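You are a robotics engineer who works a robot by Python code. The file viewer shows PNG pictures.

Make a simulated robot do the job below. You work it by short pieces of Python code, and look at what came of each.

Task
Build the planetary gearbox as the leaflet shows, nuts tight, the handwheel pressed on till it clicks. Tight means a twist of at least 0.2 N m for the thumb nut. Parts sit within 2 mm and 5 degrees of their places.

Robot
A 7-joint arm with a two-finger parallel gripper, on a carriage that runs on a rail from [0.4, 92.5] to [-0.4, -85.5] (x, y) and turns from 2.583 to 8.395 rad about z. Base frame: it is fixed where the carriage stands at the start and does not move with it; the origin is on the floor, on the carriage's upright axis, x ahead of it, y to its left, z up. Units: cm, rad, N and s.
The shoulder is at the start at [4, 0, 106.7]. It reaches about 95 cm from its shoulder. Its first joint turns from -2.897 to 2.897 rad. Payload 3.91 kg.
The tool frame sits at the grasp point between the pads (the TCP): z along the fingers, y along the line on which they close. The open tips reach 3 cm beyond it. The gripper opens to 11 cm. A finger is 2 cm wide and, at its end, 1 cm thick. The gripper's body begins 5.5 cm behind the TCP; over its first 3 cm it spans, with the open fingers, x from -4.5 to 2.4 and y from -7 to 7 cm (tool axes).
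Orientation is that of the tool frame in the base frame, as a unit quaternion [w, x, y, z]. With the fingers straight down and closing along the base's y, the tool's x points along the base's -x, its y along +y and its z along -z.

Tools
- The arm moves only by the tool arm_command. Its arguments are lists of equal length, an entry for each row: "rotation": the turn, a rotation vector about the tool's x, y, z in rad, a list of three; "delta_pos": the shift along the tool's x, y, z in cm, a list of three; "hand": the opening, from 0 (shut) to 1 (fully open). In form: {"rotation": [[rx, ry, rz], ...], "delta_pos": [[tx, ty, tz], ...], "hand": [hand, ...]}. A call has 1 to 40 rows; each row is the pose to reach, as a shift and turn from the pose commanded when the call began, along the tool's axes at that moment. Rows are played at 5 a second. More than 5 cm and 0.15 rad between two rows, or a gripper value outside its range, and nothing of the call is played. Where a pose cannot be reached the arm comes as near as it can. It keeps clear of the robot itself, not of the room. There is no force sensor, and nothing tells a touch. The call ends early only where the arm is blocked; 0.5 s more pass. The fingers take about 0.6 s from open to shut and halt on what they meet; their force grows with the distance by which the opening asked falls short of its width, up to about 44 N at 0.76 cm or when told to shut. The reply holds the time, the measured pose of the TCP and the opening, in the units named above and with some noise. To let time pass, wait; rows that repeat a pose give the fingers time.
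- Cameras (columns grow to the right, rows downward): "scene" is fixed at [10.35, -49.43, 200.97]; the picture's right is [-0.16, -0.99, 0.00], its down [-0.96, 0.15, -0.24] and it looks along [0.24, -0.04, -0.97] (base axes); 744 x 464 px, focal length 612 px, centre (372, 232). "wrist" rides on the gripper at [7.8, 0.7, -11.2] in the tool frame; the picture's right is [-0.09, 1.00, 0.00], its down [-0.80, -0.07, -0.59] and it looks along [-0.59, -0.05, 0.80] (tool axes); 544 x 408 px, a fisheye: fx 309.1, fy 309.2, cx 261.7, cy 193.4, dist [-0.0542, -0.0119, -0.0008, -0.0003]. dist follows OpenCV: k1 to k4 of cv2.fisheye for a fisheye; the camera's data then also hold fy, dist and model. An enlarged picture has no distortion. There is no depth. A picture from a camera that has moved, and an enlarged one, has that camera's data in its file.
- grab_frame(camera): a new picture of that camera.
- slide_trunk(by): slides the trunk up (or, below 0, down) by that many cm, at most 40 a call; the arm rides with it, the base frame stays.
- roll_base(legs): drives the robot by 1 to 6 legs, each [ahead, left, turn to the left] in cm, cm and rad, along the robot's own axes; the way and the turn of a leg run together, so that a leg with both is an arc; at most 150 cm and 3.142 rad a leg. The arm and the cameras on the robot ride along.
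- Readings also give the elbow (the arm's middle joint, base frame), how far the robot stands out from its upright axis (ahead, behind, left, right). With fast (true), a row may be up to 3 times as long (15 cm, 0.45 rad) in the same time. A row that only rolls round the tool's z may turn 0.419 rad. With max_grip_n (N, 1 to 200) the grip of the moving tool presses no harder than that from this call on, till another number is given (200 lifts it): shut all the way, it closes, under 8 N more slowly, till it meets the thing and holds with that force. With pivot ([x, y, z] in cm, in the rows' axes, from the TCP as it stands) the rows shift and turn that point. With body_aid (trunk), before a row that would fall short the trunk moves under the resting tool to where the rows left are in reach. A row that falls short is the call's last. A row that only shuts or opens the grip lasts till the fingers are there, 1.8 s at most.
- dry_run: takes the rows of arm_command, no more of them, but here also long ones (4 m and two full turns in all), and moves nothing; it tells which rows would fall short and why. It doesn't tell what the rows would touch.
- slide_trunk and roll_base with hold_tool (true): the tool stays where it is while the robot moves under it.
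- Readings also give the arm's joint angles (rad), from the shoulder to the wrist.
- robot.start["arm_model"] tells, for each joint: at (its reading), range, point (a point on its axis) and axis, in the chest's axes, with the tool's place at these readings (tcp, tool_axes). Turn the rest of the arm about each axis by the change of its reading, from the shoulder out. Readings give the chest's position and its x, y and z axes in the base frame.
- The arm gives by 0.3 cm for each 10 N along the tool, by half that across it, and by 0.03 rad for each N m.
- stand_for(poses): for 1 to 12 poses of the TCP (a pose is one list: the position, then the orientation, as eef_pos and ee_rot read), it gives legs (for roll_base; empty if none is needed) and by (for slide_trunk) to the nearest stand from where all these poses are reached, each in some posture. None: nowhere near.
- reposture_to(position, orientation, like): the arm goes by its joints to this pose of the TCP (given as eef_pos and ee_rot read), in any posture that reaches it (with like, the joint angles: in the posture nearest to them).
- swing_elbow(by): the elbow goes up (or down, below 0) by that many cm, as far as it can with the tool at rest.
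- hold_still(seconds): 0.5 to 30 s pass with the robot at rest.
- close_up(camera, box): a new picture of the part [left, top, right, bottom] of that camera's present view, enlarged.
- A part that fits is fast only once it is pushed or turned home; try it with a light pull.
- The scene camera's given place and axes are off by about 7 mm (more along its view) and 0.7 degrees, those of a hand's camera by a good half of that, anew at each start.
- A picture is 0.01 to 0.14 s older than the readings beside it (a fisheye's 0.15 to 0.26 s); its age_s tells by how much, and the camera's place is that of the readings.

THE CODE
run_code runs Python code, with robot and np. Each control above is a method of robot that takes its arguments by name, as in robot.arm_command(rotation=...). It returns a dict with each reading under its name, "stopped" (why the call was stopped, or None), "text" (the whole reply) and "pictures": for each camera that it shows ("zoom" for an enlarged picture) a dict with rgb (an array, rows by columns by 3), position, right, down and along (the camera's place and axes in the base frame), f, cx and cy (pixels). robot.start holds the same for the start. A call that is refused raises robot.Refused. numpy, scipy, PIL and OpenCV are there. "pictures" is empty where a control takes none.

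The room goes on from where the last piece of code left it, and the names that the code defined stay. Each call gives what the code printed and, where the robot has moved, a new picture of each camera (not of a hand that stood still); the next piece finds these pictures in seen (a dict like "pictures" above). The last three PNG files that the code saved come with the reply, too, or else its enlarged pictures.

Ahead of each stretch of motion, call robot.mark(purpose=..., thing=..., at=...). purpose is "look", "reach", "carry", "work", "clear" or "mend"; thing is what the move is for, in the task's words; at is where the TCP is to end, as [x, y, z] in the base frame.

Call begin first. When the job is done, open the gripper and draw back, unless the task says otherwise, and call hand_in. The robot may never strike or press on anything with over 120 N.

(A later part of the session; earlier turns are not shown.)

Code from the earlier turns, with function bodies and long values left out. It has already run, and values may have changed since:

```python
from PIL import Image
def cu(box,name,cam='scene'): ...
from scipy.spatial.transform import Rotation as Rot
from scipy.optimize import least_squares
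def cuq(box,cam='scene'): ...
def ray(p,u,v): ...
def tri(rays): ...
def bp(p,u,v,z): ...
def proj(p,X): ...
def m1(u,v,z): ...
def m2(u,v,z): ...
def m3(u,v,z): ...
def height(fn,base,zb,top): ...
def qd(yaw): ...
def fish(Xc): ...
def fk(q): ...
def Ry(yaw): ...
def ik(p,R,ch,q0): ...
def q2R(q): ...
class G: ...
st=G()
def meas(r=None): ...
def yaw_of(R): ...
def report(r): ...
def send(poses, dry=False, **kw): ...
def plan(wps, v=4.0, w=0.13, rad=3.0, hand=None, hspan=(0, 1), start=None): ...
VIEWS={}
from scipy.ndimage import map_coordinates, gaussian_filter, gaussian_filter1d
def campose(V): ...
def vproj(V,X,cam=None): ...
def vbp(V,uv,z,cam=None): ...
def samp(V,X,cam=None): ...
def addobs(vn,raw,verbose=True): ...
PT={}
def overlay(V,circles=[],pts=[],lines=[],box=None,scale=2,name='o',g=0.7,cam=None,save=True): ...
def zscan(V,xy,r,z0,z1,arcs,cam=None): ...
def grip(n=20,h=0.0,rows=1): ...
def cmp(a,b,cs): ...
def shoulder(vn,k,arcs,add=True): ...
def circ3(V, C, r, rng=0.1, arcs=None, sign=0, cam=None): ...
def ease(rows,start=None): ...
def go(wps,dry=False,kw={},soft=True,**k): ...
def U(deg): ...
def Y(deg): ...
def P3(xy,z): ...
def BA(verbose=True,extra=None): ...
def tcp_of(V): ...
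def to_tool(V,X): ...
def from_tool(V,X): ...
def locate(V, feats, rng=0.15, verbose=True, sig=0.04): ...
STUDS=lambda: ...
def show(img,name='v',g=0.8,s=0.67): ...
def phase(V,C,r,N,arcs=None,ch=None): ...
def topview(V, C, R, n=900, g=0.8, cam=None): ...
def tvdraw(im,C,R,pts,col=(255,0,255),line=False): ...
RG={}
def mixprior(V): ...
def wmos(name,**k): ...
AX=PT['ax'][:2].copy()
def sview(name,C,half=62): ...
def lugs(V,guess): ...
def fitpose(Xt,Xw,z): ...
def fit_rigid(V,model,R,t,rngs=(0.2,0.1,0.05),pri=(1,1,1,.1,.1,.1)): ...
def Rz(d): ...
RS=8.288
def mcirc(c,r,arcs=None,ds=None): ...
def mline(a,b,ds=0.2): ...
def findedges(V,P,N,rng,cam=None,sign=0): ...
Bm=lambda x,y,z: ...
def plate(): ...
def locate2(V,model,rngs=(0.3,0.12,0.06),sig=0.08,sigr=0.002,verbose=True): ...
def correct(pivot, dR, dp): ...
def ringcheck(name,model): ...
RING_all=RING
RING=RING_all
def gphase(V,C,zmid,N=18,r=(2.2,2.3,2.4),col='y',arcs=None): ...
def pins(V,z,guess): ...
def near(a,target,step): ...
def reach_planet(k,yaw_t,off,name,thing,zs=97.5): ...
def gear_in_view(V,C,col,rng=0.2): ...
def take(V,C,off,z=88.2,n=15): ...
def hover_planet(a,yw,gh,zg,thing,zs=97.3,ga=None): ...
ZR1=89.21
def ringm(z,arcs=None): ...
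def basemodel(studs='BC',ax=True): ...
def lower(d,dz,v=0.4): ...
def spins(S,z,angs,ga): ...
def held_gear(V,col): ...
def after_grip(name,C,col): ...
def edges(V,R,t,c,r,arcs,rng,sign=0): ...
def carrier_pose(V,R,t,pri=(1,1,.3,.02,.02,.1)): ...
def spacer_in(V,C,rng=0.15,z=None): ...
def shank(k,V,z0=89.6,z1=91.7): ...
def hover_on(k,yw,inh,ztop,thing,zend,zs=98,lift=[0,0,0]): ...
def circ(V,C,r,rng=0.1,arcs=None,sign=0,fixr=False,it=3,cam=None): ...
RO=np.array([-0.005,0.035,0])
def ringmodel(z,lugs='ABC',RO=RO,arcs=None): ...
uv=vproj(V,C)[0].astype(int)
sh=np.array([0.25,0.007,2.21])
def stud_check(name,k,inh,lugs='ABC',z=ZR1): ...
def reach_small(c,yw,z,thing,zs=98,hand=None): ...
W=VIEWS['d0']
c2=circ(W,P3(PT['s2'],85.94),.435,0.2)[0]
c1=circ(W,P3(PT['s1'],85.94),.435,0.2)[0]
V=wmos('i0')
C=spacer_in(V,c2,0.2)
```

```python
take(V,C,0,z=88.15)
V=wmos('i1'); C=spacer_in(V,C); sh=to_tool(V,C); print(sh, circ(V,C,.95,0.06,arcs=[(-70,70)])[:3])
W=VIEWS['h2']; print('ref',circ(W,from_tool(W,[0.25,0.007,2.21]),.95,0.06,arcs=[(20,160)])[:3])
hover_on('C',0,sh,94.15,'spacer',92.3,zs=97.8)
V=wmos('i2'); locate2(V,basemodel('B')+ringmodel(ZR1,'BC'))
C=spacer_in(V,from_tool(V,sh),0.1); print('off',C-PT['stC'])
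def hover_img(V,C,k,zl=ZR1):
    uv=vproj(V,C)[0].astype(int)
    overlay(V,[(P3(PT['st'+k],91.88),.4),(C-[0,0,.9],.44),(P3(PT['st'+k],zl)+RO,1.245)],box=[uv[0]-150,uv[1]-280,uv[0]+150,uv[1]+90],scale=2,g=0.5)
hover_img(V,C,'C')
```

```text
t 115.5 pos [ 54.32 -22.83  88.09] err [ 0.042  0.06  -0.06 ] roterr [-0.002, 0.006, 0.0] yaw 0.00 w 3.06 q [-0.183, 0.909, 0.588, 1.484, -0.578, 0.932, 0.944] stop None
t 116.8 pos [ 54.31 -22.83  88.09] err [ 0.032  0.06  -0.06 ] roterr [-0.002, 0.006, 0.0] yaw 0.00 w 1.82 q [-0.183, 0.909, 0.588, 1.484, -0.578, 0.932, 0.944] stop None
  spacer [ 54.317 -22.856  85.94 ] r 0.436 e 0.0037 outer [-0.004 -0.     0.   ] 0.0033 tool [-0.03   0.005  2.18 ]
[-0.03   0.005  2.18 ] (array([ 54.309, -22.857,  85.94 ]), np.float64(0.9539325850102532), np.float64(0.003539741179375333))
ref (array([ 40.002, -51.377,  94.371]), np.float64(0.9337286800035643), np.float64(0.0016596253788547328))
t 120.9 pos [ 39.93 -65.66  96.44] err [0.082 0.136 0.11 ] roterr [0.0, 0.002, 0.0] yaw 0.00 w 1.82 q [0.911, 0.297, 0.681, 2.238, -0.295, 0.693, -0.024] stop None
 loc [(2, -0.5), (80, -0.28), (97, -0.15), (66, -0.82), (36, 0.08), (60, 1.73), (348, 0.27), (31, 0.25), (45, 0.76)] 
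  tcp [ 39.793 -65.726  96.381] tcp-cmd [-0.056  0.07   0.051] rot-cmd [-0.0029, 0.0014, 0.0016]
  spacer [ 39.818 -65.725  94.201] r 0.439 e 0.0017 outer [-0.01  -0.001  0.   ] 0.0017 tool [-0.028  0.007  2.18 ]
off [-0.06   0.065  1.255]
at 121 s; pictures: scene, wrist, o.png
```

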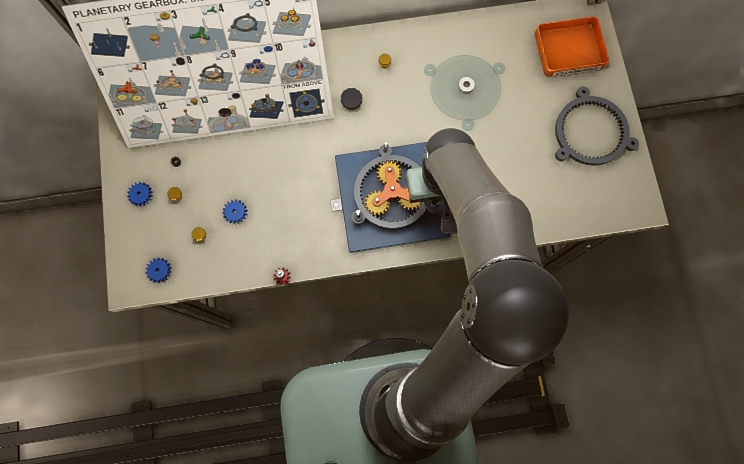

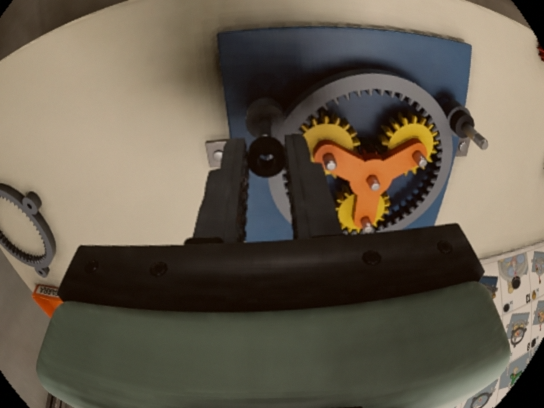

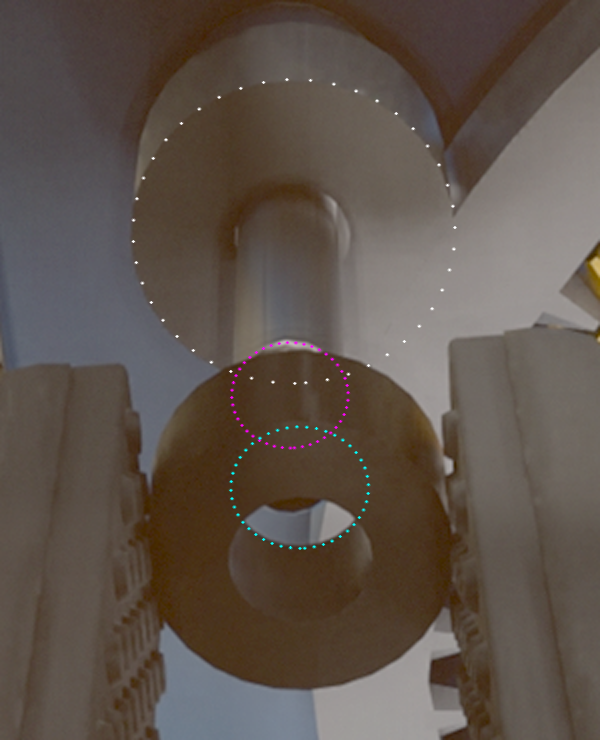

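```python
lower([0.04,-0.065],1.8,v=0.45)
V=stud_check('i3','C',sh,'B')
```

```text
t 122.3 pos [ 39.91 -65.75  94.6 ] err [0.022 0.111 0.07 ] roterr [0.0, 0.004, 0.0] yaw 0.00 w 1.82 q [0.878, 0.339, 0.648, 2.248, -0.342, 0.648, 0.016] stop None
 loc [(0, None), (56, -0.22), (91, -0.16), (54, -1.64), (0, None), (0, None), (59, 0.12), (60, 1.17), (311, 0.26), (32, 0.48)] 
  tcp [ 39.864 -65.77   94.582] tcp-cmd [-0.025  0.091  0.052] rot-cmd [-0.0011, 0.0021, 0.0025]
  pred off [ 0.01   0.024 -0.544] seen [ 0.021  0.015 -0.544] 0.00799005869203039
at 122 s; pictures: scene, wrist, v.png
```

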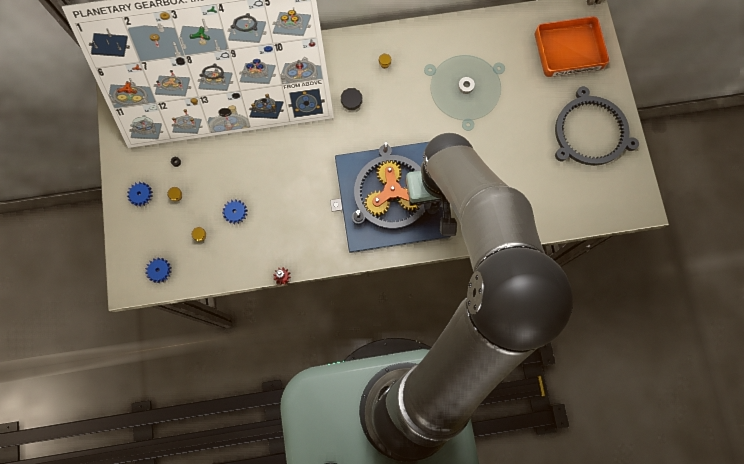

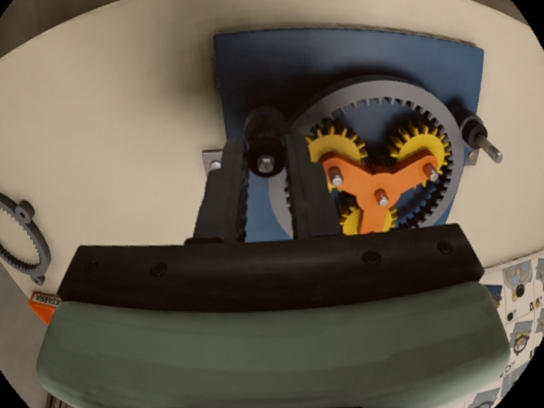

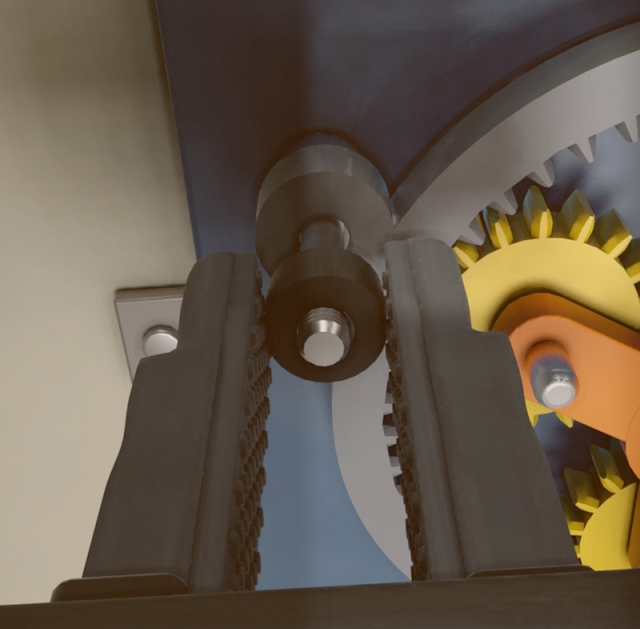

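```python
go([(P3(st.p,92.28),st.R)],v=0.7)
robot.mark(purpose='clear',thing='spacer',at=P3(st.p,97.5).tolist())
send([(st.p.copy(),st.R.copy(),3.1/11)])
c1=c1+[-0.03,-0.06,0]
reach_small(c1,0,90.0,'spacer')
V=wmos('j0'); C=spacer_in(V,c1,0.2); show(V['rgb'],'v2',s=0.5)
S=sview('S5',P3(AX,88),half=70); Image.fromarray(S['rgb']).save('s.png')
```

```text
t 123.6 pos [ 40.09 -65.89  92.47] err [ 0.202 -0.029  0.19 ] roterr [0.0, 0.002, 0.0] yaw 0.00 w 1.82 q [0.864, 0.394, 0.635, 2.26, -0.421, 0.599, 0.086] stop None
t 124.2 pos [ 39.95 -65.8   92.33] err [0.062 0.061 0.05 ] roterr [0.0, 0.002, 0.0] yaw 0.00 w 3.14 q [0.862, 0.396, 0.634, 2.262, -0.421, 0.597, 0.087] stop None
t 128.4 pos [ 58.1  -17.1   89.95] err [-0.08  -0.013 -0.05 ] roterr [0.0, 0.002, 0.0] yaw 0.00 w 3.14 q [-0.302, 1.031, 0.59, 1.155, -0.564, 1.112, 0.904] stop None
  spacer [ 58.126 -17.106  85.94 ] r 0.434 e 0.0038 outer [-0.007  0.004  0.   ] 0.0031 tool [ 0.01  -0.013  4.035]
at 128 s; pictures: scene, wrist, v2.png, s.png
```

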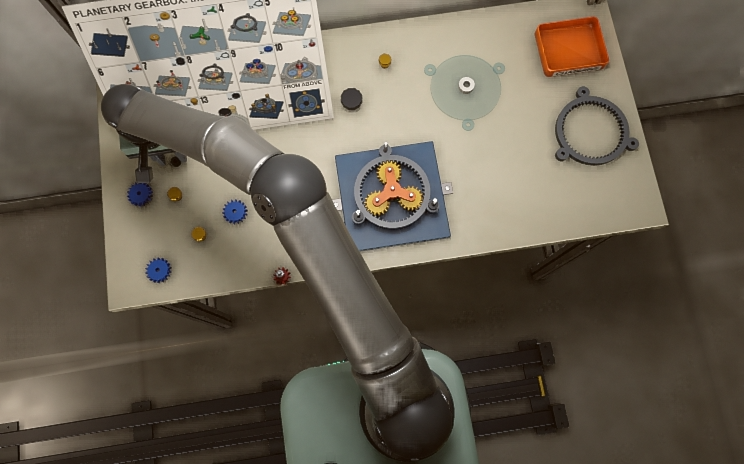

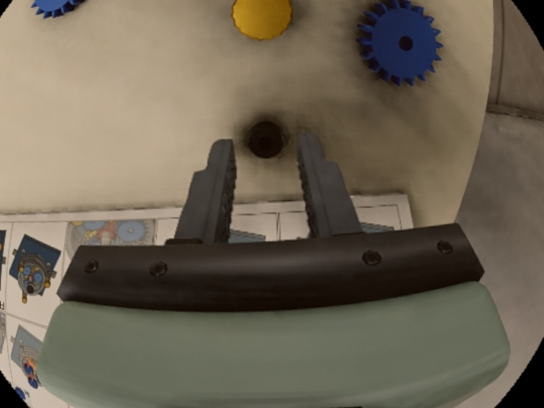

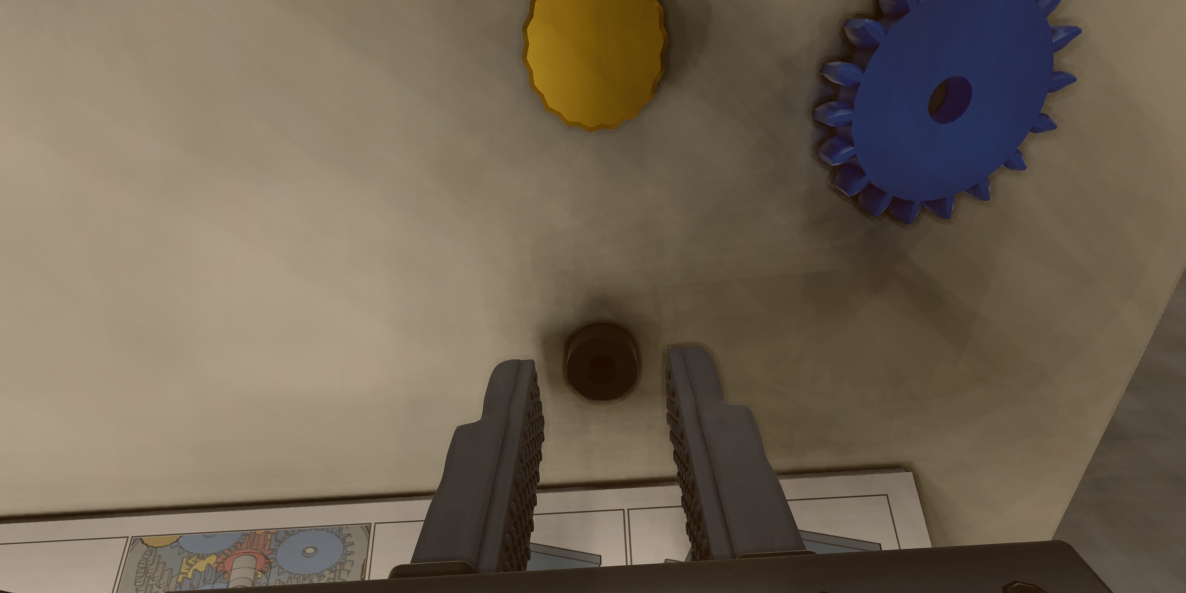

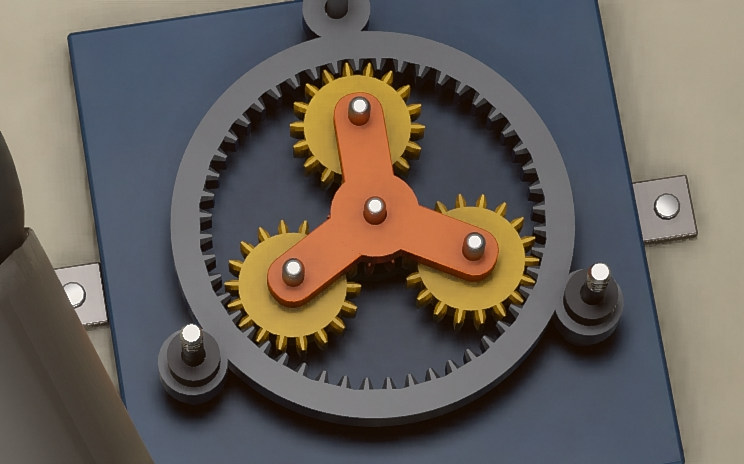

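```python
spins(S,91.25,(0,120,240),-0.5)
take(V,C,0,z=88.15)
V=wmos('j1'); C=spacer_in(V,C); sh=to_tool(V,C); print(sh)
hover_on('A',0,sh,94.15,'spacer',92.3,zs=97.8)
V=wmos('j2'); locate2(V,basemodel('')+ringmodel(ZR1,'A'))
C=spacer_in(V,from_tool(V,sh),0.1); print('off',C-PT['stA'])
hover_img(V,C,'A')
```

```text
pin 0 [-0.031 -0.043 91.25 ] r 0.245 e 0.0094 ang -1.17
  pin 120 [-0.013 -0.023 91.25 ] r 0.246 e 0.0069 ang 119.85
  pin 240 [-0.041 -0.006 91.25 ] r 0.246 e 0.0100 ang -120.98
t 129.5 pos [ 58.11 -17.07  88.06] err [-0.057  0.03  -0.09 ] roterr [0.0, 0.002, 0.0] yaw 0.00 w 3.14 q [-0.307, 1.056, 0.576, 1.159, -0.569, 1.082, 0.908] stop None
t 130.9 pos [ 58.1  -17.08  88.07] err [-0.067  0.02  -0.08 ] roterr [0.0, 0.002, 0.0] yaw 0.00 w 1.82 q [-0.307, 1.056, 0.576, 1.159, -0.569, 1.082, 0.908] stop None
  spacer [ 58.091 -17.082  85.94 ] r 0.436 e 0.0043 outer [0.004 0.002 0.   ] 0.0112 tool [0.04  0.007 2.17 ]
[0.04  0.007 2.17 ]
t 134.7 pos [ 52.44 -58.79  96.3 ] err [ 0.037 -0.078 -0.02 ] roterr [0.0, 0.002, 0.0] yaw 0.00 w 1.82 q [0.613, 0.555, 0.674, 1.878, -0.45, 0.866, 0.286] stop None
 loc [(87, -0.25), (44, -0.02), (0, None), (52, -0.02), (0, None), (233, 0.21), (36, 0.18)] 
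  tcp [ 52.312 -58.702  96.287] tcp-cmd [-0.091  0.011 -0.034] rot-cmd [-0.0033, -0.0017, 0.0005]
  spacer [ 52.274 -58.7    94.116] r 0.440 e 0.0033 outer [-0.014 -0.003  0.   ] 0.0025 tool [0.042 0.008 2.17 ]
off [-0.089  0.004  1.169]
at 135 s; pictures: scene, wrist, o.png
```

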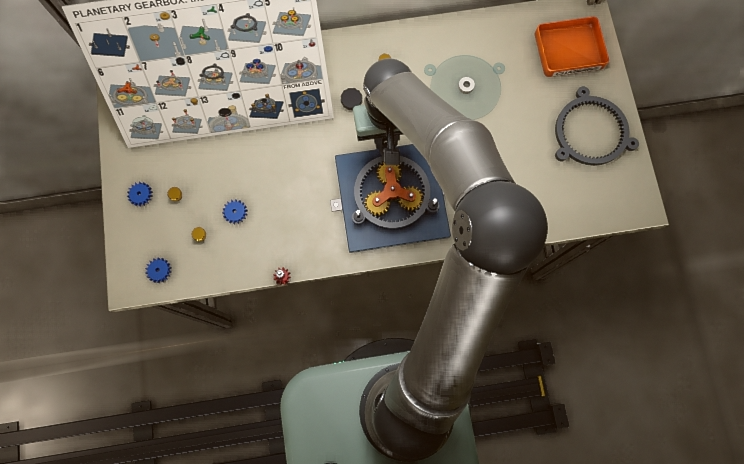

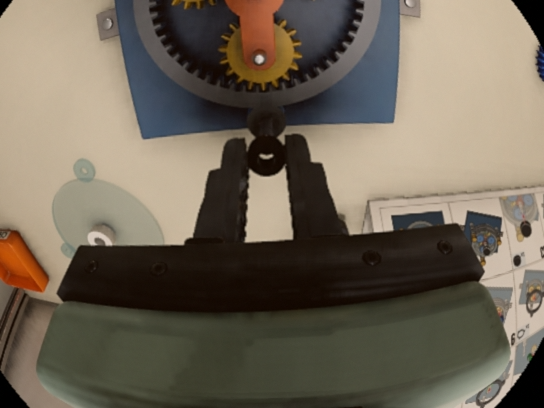

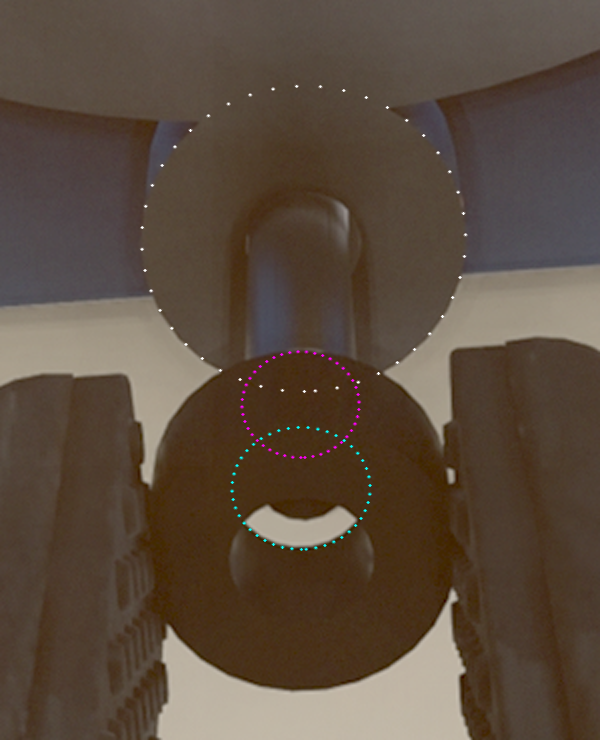

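```python
lower([0.055,-0.005],1.75,v=0.45)
V=stud_check('j3','A',sh,'A')
```

```text
t 136.3 pos [ 52.47 -58.7   94.57] err [ 0.012  0.017 -0.   ] roterr [-0.002, 0.002, 0.0] yaw 0.00 w 1.82 q [0.592, 0.585, 0.649, 1.885, -0.473, 0.831, 0.304] stop None
 loc [(81, -0.12), (43, 0.01), (0, None), (51, -0.21), (59, 0.14), (0, None), (0, None), (0, None), (231, 0.12), (21, 0.26)] 
  tcp [ 52.432 -58.681  94.566] tcp-cmd [-0.027  0.036 -0.005] rot-cmd [-0.0031, -0.0014, 0.0013]
  pred off [ 0.031  0.024 -0.552] seen [ 0.02   0.019 -0.552] 0.009718209838223987
at 136 s; pictures: scene, wrist, v.png
```

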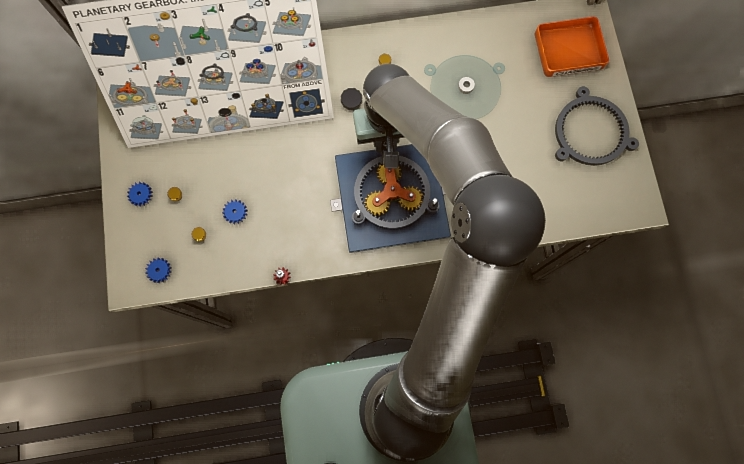

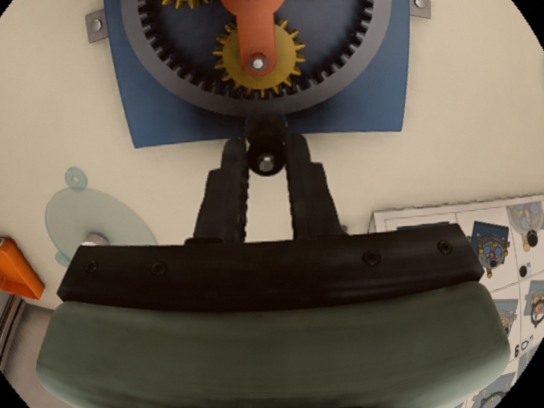

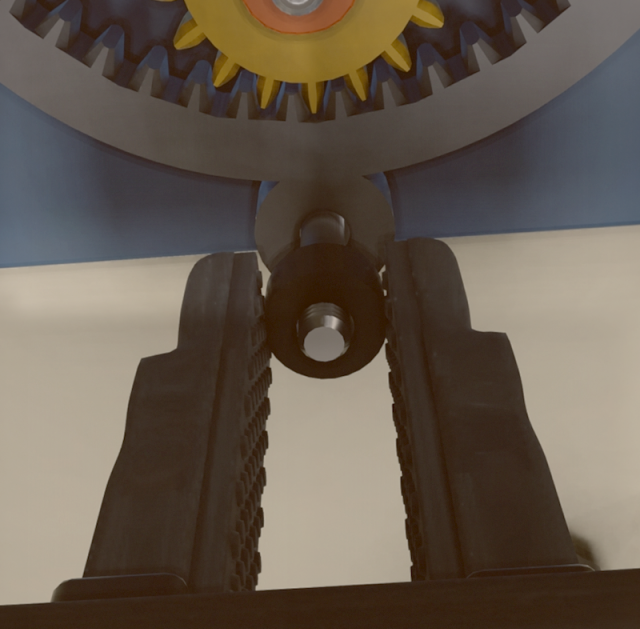

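```python
go([(P3(st.p+[-0.02,-0.015,0],92.28),st.R)],v=0.7)
robot.mark(purpose='clear',thing='spacer',at=P3(st.p,97.5).tolist())
send([(st.p.copy(),st.R.copy(),3.0/11)])
c,la=RG['2']; pa=la+120-33.75; tg=P3(c+6.51*U(pa),90.3)
robot.mark(purpose='reach',thing='second ring gear',at=P3(tg,88.2).tolist())
go([(P3(st.p,97.8),st.R),(P3(tg,96),Y(pa-90)),(tg,Y(pa-90))],rad=1.5)
V=wmos('k0',x0=-1.28,x1=0.64); show(V['rgb'],s=0.5)
R1,t1=fit_rigid(V,RING,Rz(la),c,rngs=(0.3,0.15,0.05)); print(to_tool(V,t1))
S=sview('S6',P3(AX,88),half=80); Image.fromarray(S['rgb']).save('s.png')
```

```text
t 137.6 pos [ 52.33 -58.88  92.34] err [-0.108 -0.148  0.06 ] roterr [-0.004, 0.0, 0.002] yaw 0.11 w 1.82 q [0.571, 0.618, 0.62, 1.899, -0.501, 0.784, 0.325] stop None
t 138.2 pos [ 52.34 -58.74  92.28] err [-0.098 -0.008  0.   ] roterr [-0.002, 0.0, 0.002] yaw 0.11 w 3.03 q [0.571, 0.618, 0.62, 1.899, -0.501, 0.782, 0.325] stop None
t 141.6 pos [ 51.75 -94.59  90.36] err [0.003 0.012 0.06 ] roterr [0.0061, 0.0038, -0.0033] yaw -4.47 w 3.03 q [1.016, 0.93, 0.548, 1.333, -0.511, 1.023, -0.304] stop None
  fit: med err [np.float64(0.004), np.float64(0.0025), np.float64(0.0027), np.float64(0.0024), np.float64(0.0037)] t [  51.318 -101.096   86.254] rot deg [-0.23  -0.138 -0.521]
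[-0.075 -6.526  4.057]
at 142 s; pictures: scene, wrist, v.png, s.png
```

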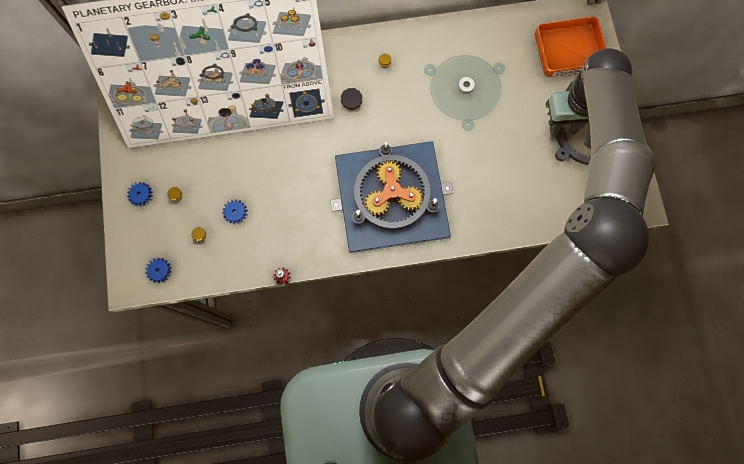

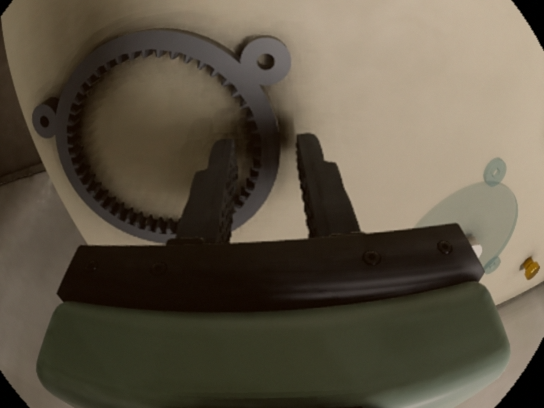

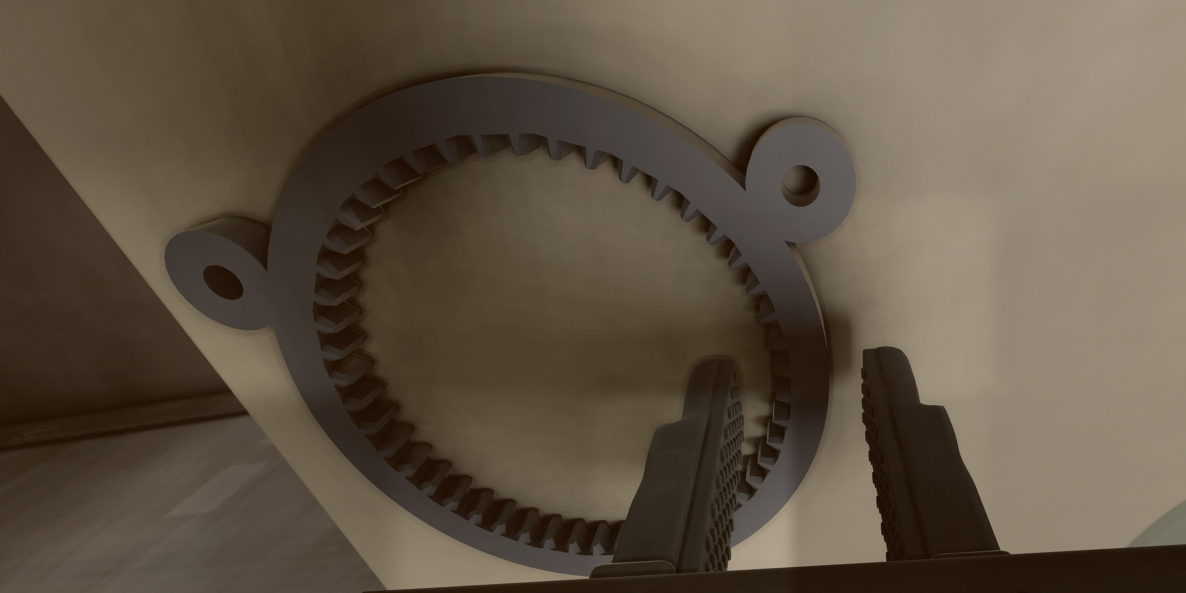

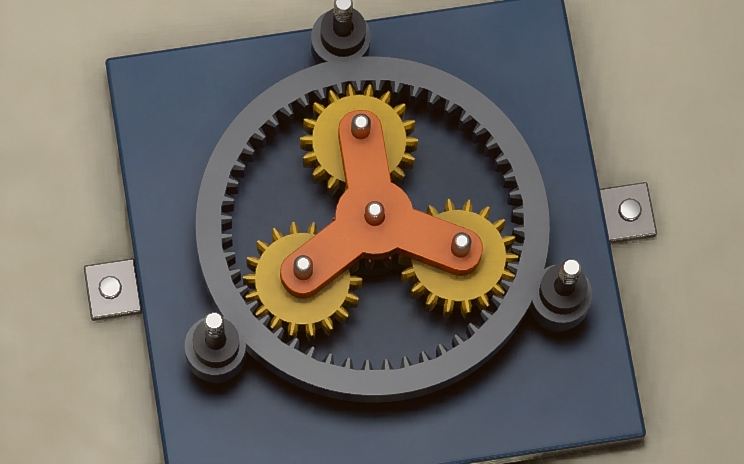

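```python
d=from_tool(V,[-0.075+0.0,-0.016,0])-from_tool(V,[0,0,0])
go([(P3(st.p+d,88.17),st.R)],v=1.5); grip(44)
V=wmos('k1',x0=-1.28,x1=0.64); R1,t1=fit_rigid(V,RING,R1,t1); p1_,Rt1=tcp_of(V); print(to_tool(V,t1))
Lh=[to_tool(V,t1+R1@(RS*U(a))) for a in (120,240)]
tg,ty=fitpose(Lh,[PT['stB'],PT['stC']],96.5); ty-=0.15; print(tg,ty)
R=Rot.from_rotvec(np.radians([-0.65,-0.1,0])).as_matrix()@Y(ty); rc=np.array(to_tool(V,t1+R1@[0,0,-1.2])); tg=P3(AX+[-0.02,-0.015],93.4)-R@rc; print(tg)
robot.mark(purpose='carry',thing='second ring gear',at=P3(tg,93.2).tolist())
go([(P3(st.p,99.3),st.R),(P3(tg,99.3),R),(tg,R)],rad=1.5,v=3.5)
M2=plate()+[mcirc(PT['ax'],.26)]
R2,t2=ringcheck('k2',M2)
```

```text
t 142.7 pos [ 51.89 -94.59  88.07] err [ 0.069  0.034 -0.1  ] roterr [0.0021, 0.0019, -0.0013] yaw -4.36 w 3.03 q [1.007, 0.963, 0.532, 1.332, -0.522, 0.991, -0.3] stop None
t 143.3 pos [ 51.75 -94.61  88.24] err [-0.071  0.014  0.07 ] roterr [0.0, 0.0, -0.0013] yaw -4.36 w 1.47 q [1.011, 0.958, 0.532, 1.34, -0.52, 0.981, -0.298] stop None
  fit: med err [np.float64(0.004), np.float64(0.0025), np.float64(0.0045), np.float64(0.0029), np.float64(0.0026)] t [  51.327 -101.104   86.321] rot deg [-0.277  0.078 -0.406]
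[-0.032 -6.503  1.884]
[ 44.531 -52.155  96.5  ] -4.470483633212327
[ 44.527 -52.13   96.411]
t 147.6 pos [ 44.61 -52.07  96.4 ] err [ 0.083  0.06  -0.011] roterr [0.0013, 0.0001, -0.0] yaw -4.47 w 1.47 q [0.581, 0.387, 0.747, 2.142, -0.401, 0.75, 0.504] stop None
 loc [(46, -0.22), (67, 0.19), (6, -0.09), (84, 0.22), (60, 0.22)] 
  tcp [ 44.524 -52.129  96.391] tcp-cmd [-0.003  0.001 -0.02 ] rot-cmd [0.0097, 0.0008, 0.0011]
  fit: med err [np.float64(0.0089), np.float64(0.0029), np.float64(0.0017), np.float64(0.0031), np.float64(0.0019)] t [ 44.082 -58.625  94.494] rot deg [-0.075  0.006 -0.284]
A [0.006 0.037 0.346]
B [-0.007  0.007  0.337]
C [0.024 0.006 0.357]
at 148 s; pictures: scene, wrist, v.png
```

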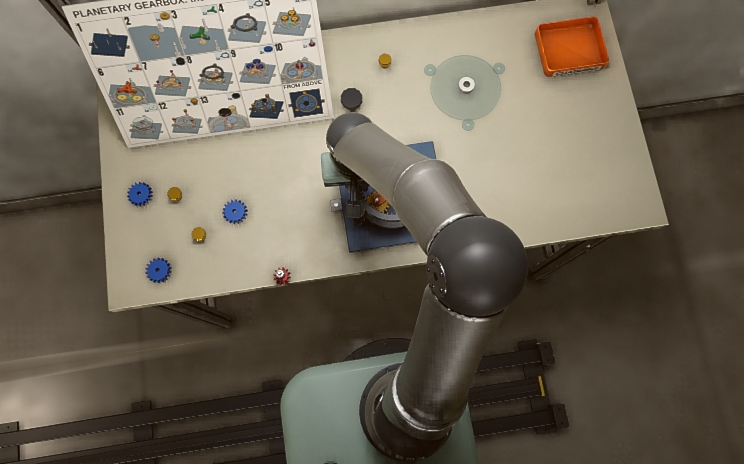

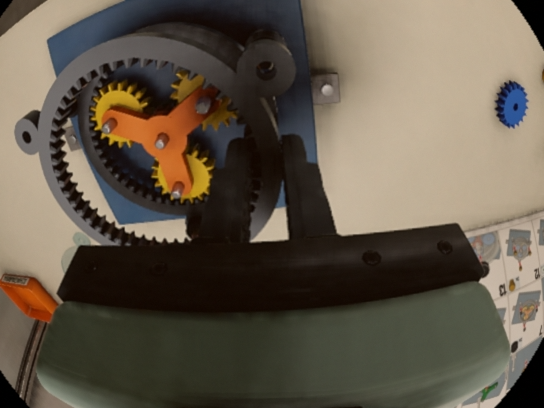

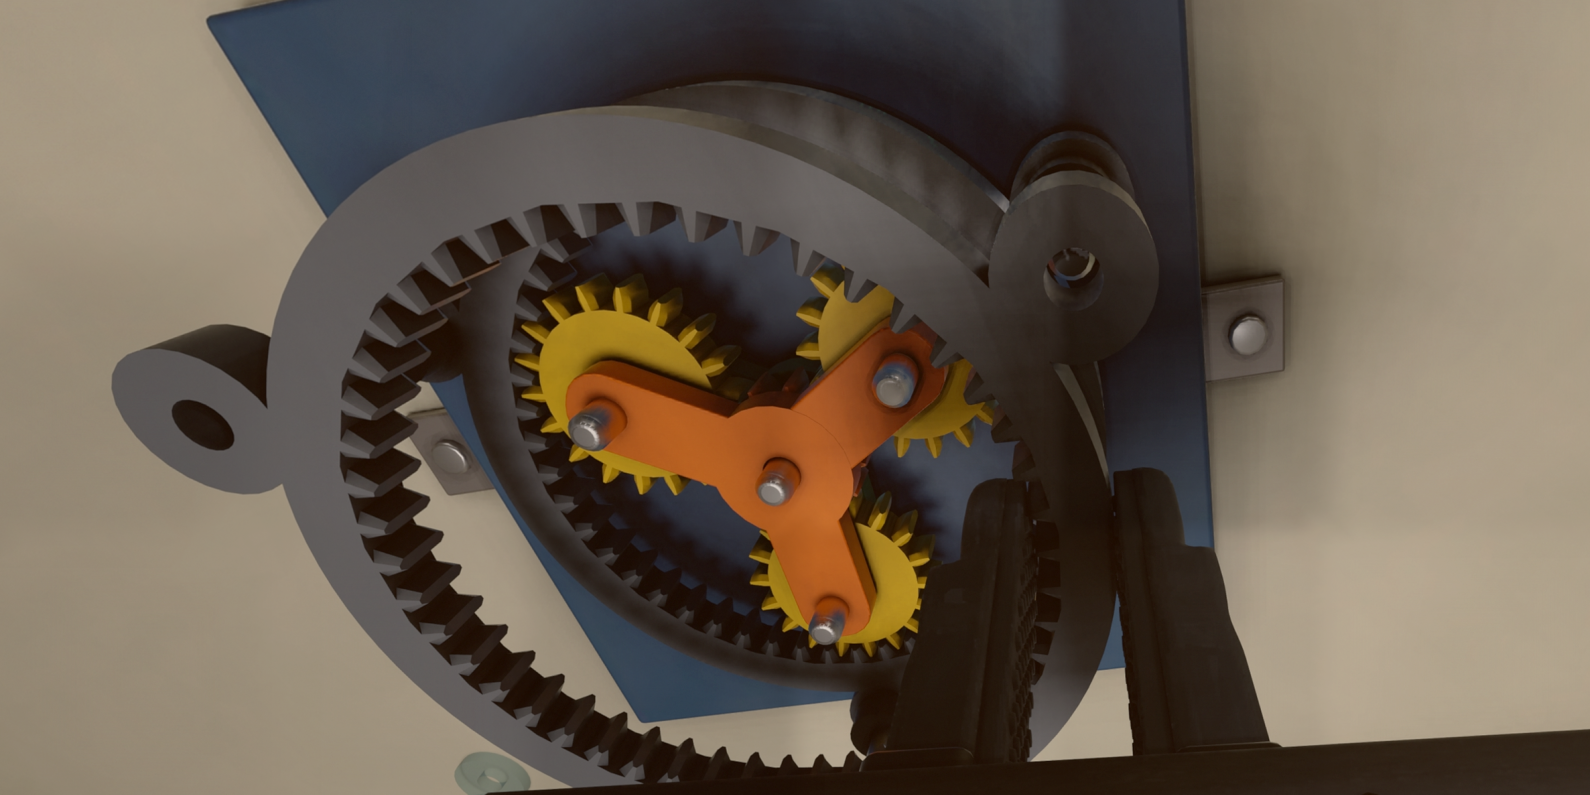

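```python
p,R=correct(P3(AX,93.3),Rz(-0.13),[-0.005,-0.042,0])
go([(p+[0,0,-0.2],R),(p+[0,0,-1.8],R)],v=0.35,rad=0.1)
R2,t2=ringcheck('k3',M2)
```

```text
t 149.3 pos [ 44.46 -52.15  94.66] err [-0.077  0.023  0.049] roterr [0.0013, 0.0001, 0.0023] yaw -4.47 w 1.47 q [0.552, 0.421, 0.714, 2.155, -0.438, 0.71, 0.538] stop None
 loc [(37, -0.31), (71, 0.18), (6, -0.03), (70, 0.24), (60, 1.66)] 
  tcp [ 44.55  -52.104  94.564] tcp-cmd [ 0.013  0.069 -0.047] rot-cmd [0.0022, 0.0021, 0.0025]
  fit: med err [np.float64(0.0135), np.float64(0.0045), np.float64(0.0047), np.float64(0.0018), np.float64(0.0018)] t [ 44.1   -58.617  92.709] rot deg [-0.484  0.167 -0.33 ]
A [ 0.021  0.03  -1.462]
B [ 0.013  0.01  -1.487]
C [ 0.033  0.01  -1.365]
at 149 s; pictures: scene, wrist, v.png
```

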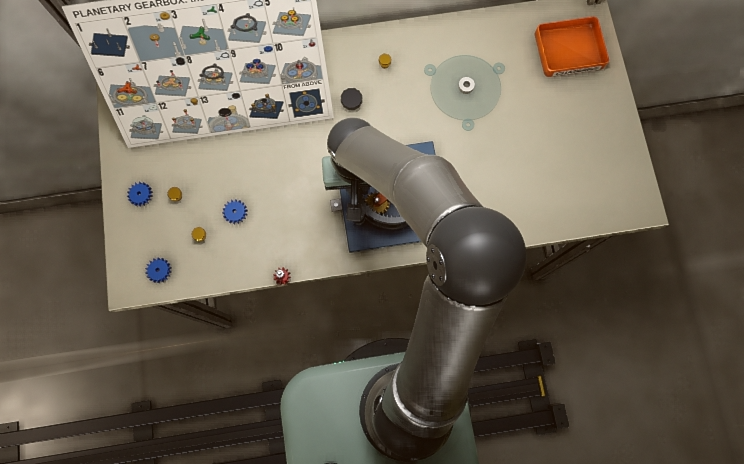

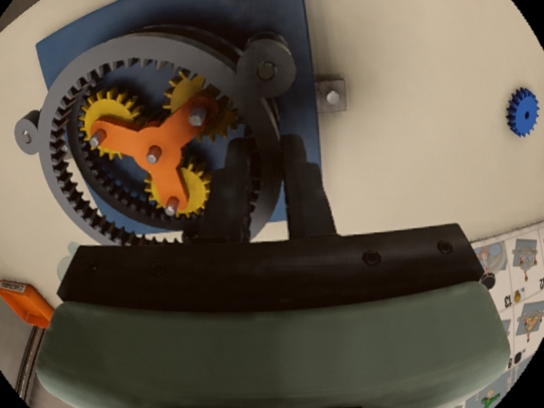

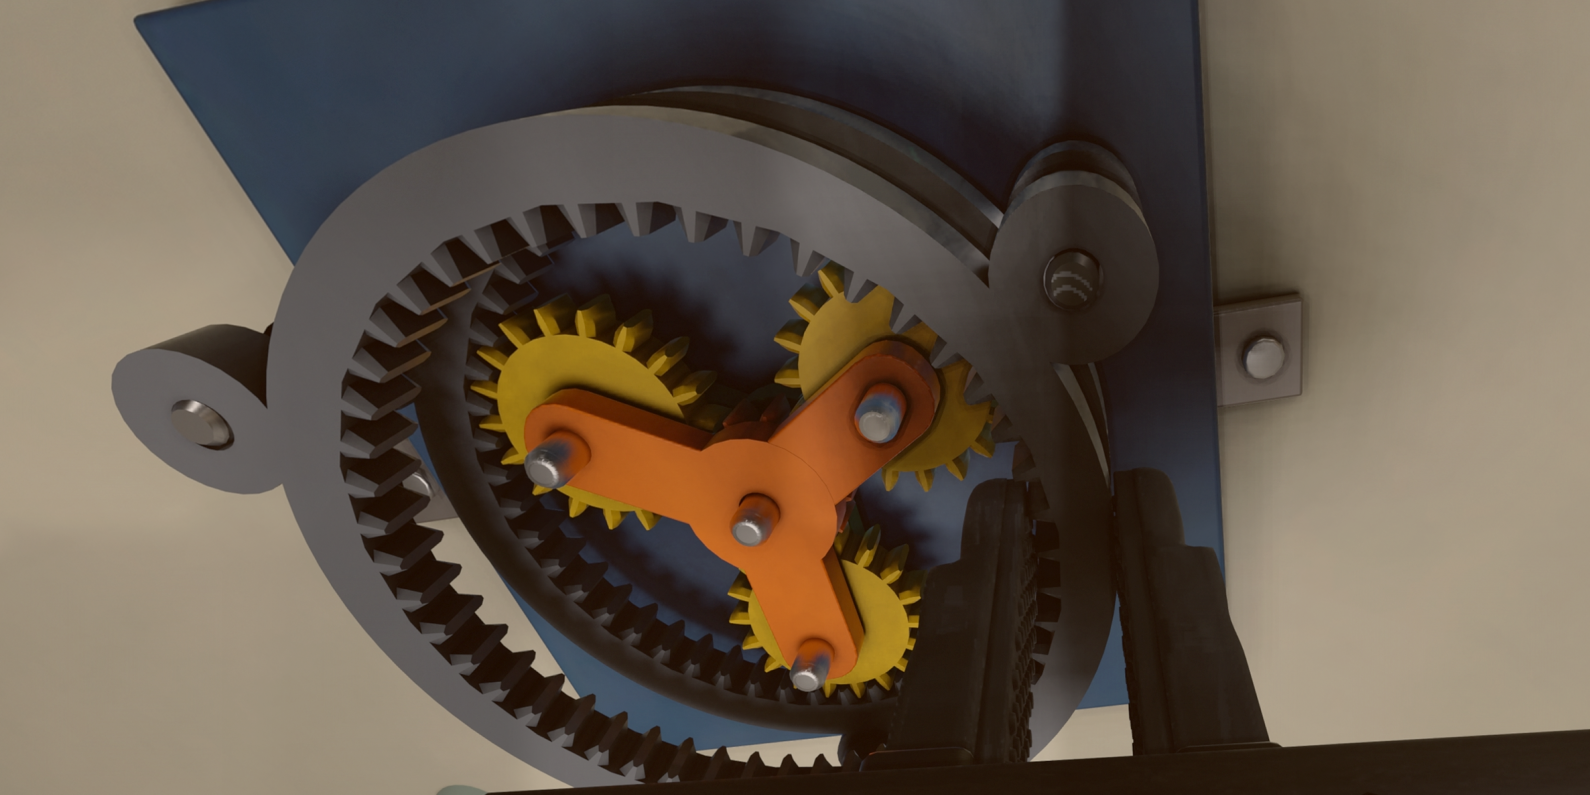

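```python
p,R=correct(P3(AX,91.5),Rot.from_rotvec(np.radians([0.3,0,-0.05])).as_matrix(),[-0.015,-0.025,-1.38])
go([(p,R)],v=0.5)
RING=[RING_all[1],RING_all[3],RING_all[4]]
R2,t2=ringcheck('k4',M2+[mcirc(PT['stB'],.3)])
RING=RING_all
```

```text
t 150.6 pos [ 44.56 -52.05  93.46] err [0.032 0.164 0.196] roterr [-0.004, 0.0001, 0.0011] yaw -4.59 w 1.47 q [0.529, 0.445, 0.689, 2.162, -0.466, 0.681, 0.562] stop None
 loc [(23, -0.26), (69, 0.07), (6, -0.05), (35, -0.06), (60, 1.2), (54, -0.22)] 
  tcp [ 44.533 -52.094  93.341] tcp-cmd [0.005 0.12  0.076] rot-cmd [-0.0029, 0.0013, 0.0021]
  fit: med err [np.float64(0.0034), np.float64(0.0029), np.float64(0.0017)] t [ 44.076 -58.604  91.483] rot deg [-0.425  0.149 -0.412]
A [-0.002  0.032 -2.685]
B [ 0.001  0.03  -2.707]
C [-0.     0.03  -2.599]
at 151 s; pictures: scene, wrist, v.png
```

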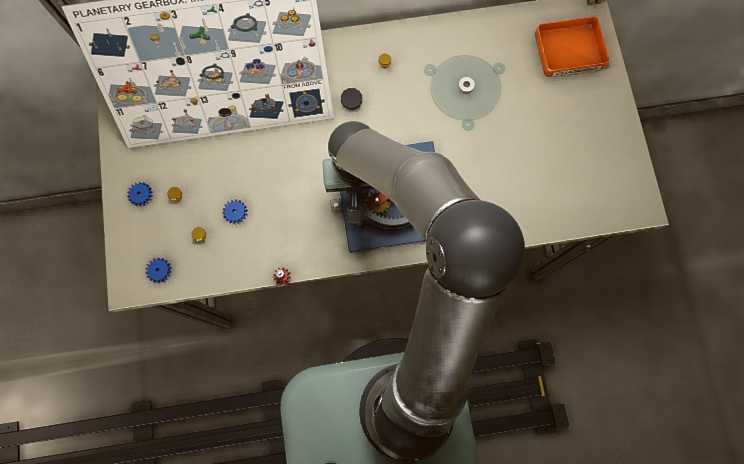

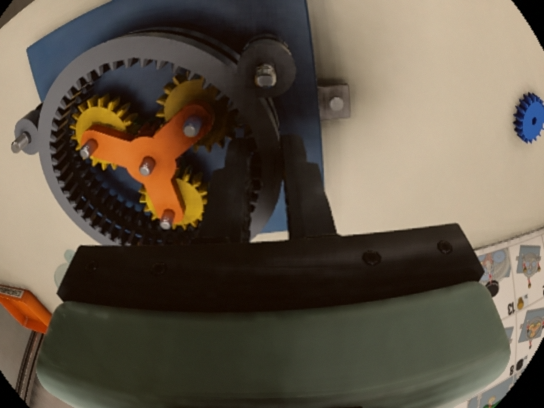

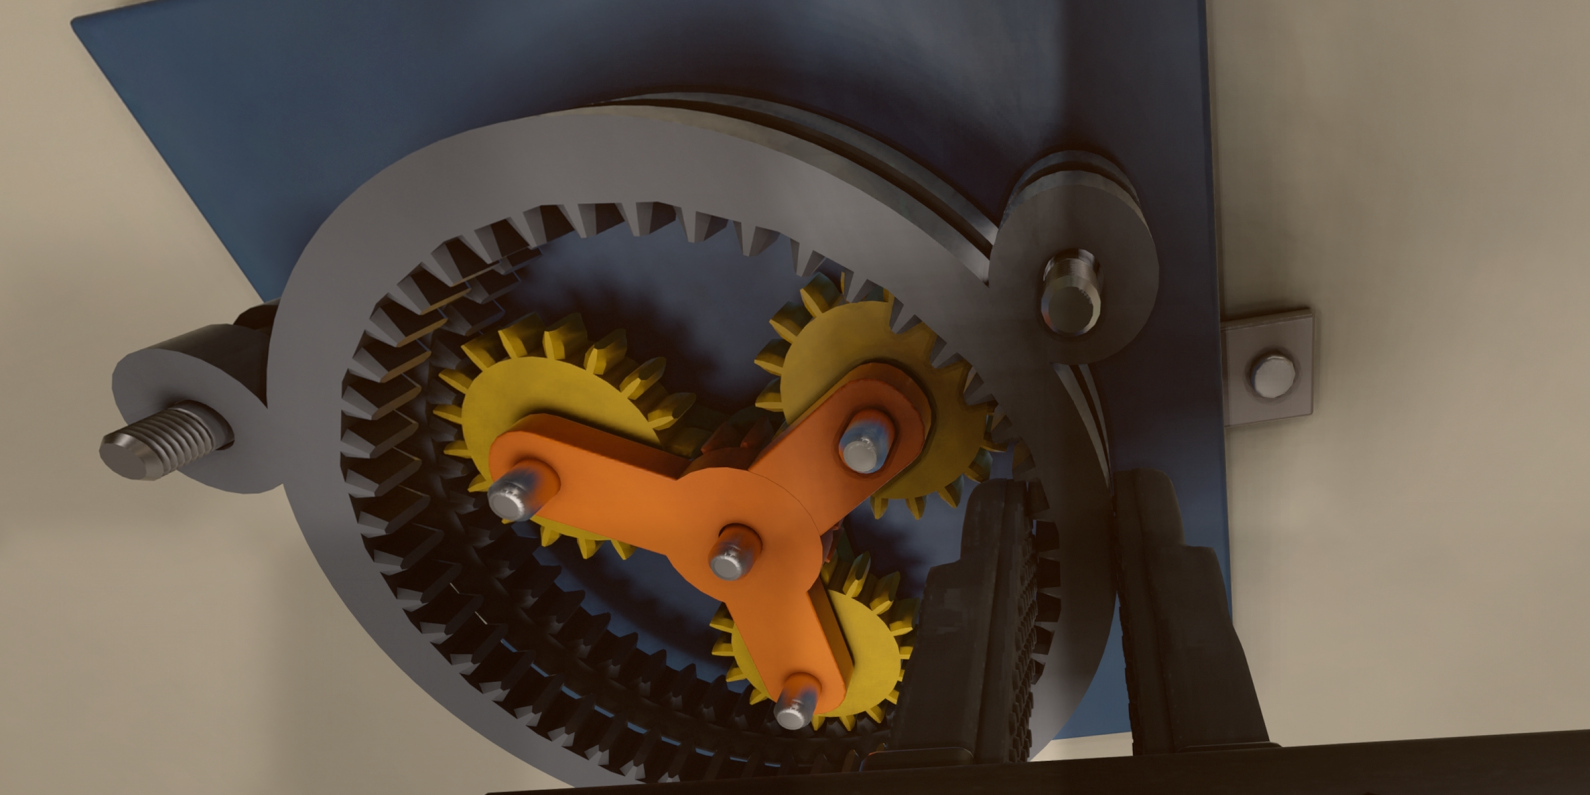

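```python
robot.mark(purpose='clear',thing='second ring gear',at=P3(st.p,97.5).tolist())
send([(st.p.copy(),st.R.copy(),2.4/11)])
V,yw=reach_planet('b1',0,0.42,'l0','blue planet gear',zs=98)
C,_,_=gear_in_view(V,PT['b1'],'b',0.25); show(V['rgb'],s=0.5)
S=sview('S7',P3(AX,88),half=80); Image.fromarray(S['rgb']).save('s.png')
```

```text
t 151.2 pos [ 44.61 -52.12  93.24] err [ 0.082  0.094 -0.024] roterr [-0.004, 0.0001, 0.0011] yaw -4.59 w 2.33 q [0.525, 0.449, 0.686, 2.164, -0.469, 0.677, 0.565] stop None
t 153.9 pos [ 45.58 -27.83  89.9 ] err [ 0.064 -0.019 -0.1  ] roterr [-0.0001, 0.002, 0.0016] yaw 8.49 w 6.16 q [-0.049, 0.7, 0.675, 1.881, -0.609, 0.778, 0.915] stop None
  gear [ 45.795 -27.753  86.087] r 0.421 e 0.0017 tool [-0.259  0.03   3.863] phase-yaw near -0.24 (0.48) far -0.27 (0.60)
at 154 s; pictures: scene, wrist, v.png, s.png
```

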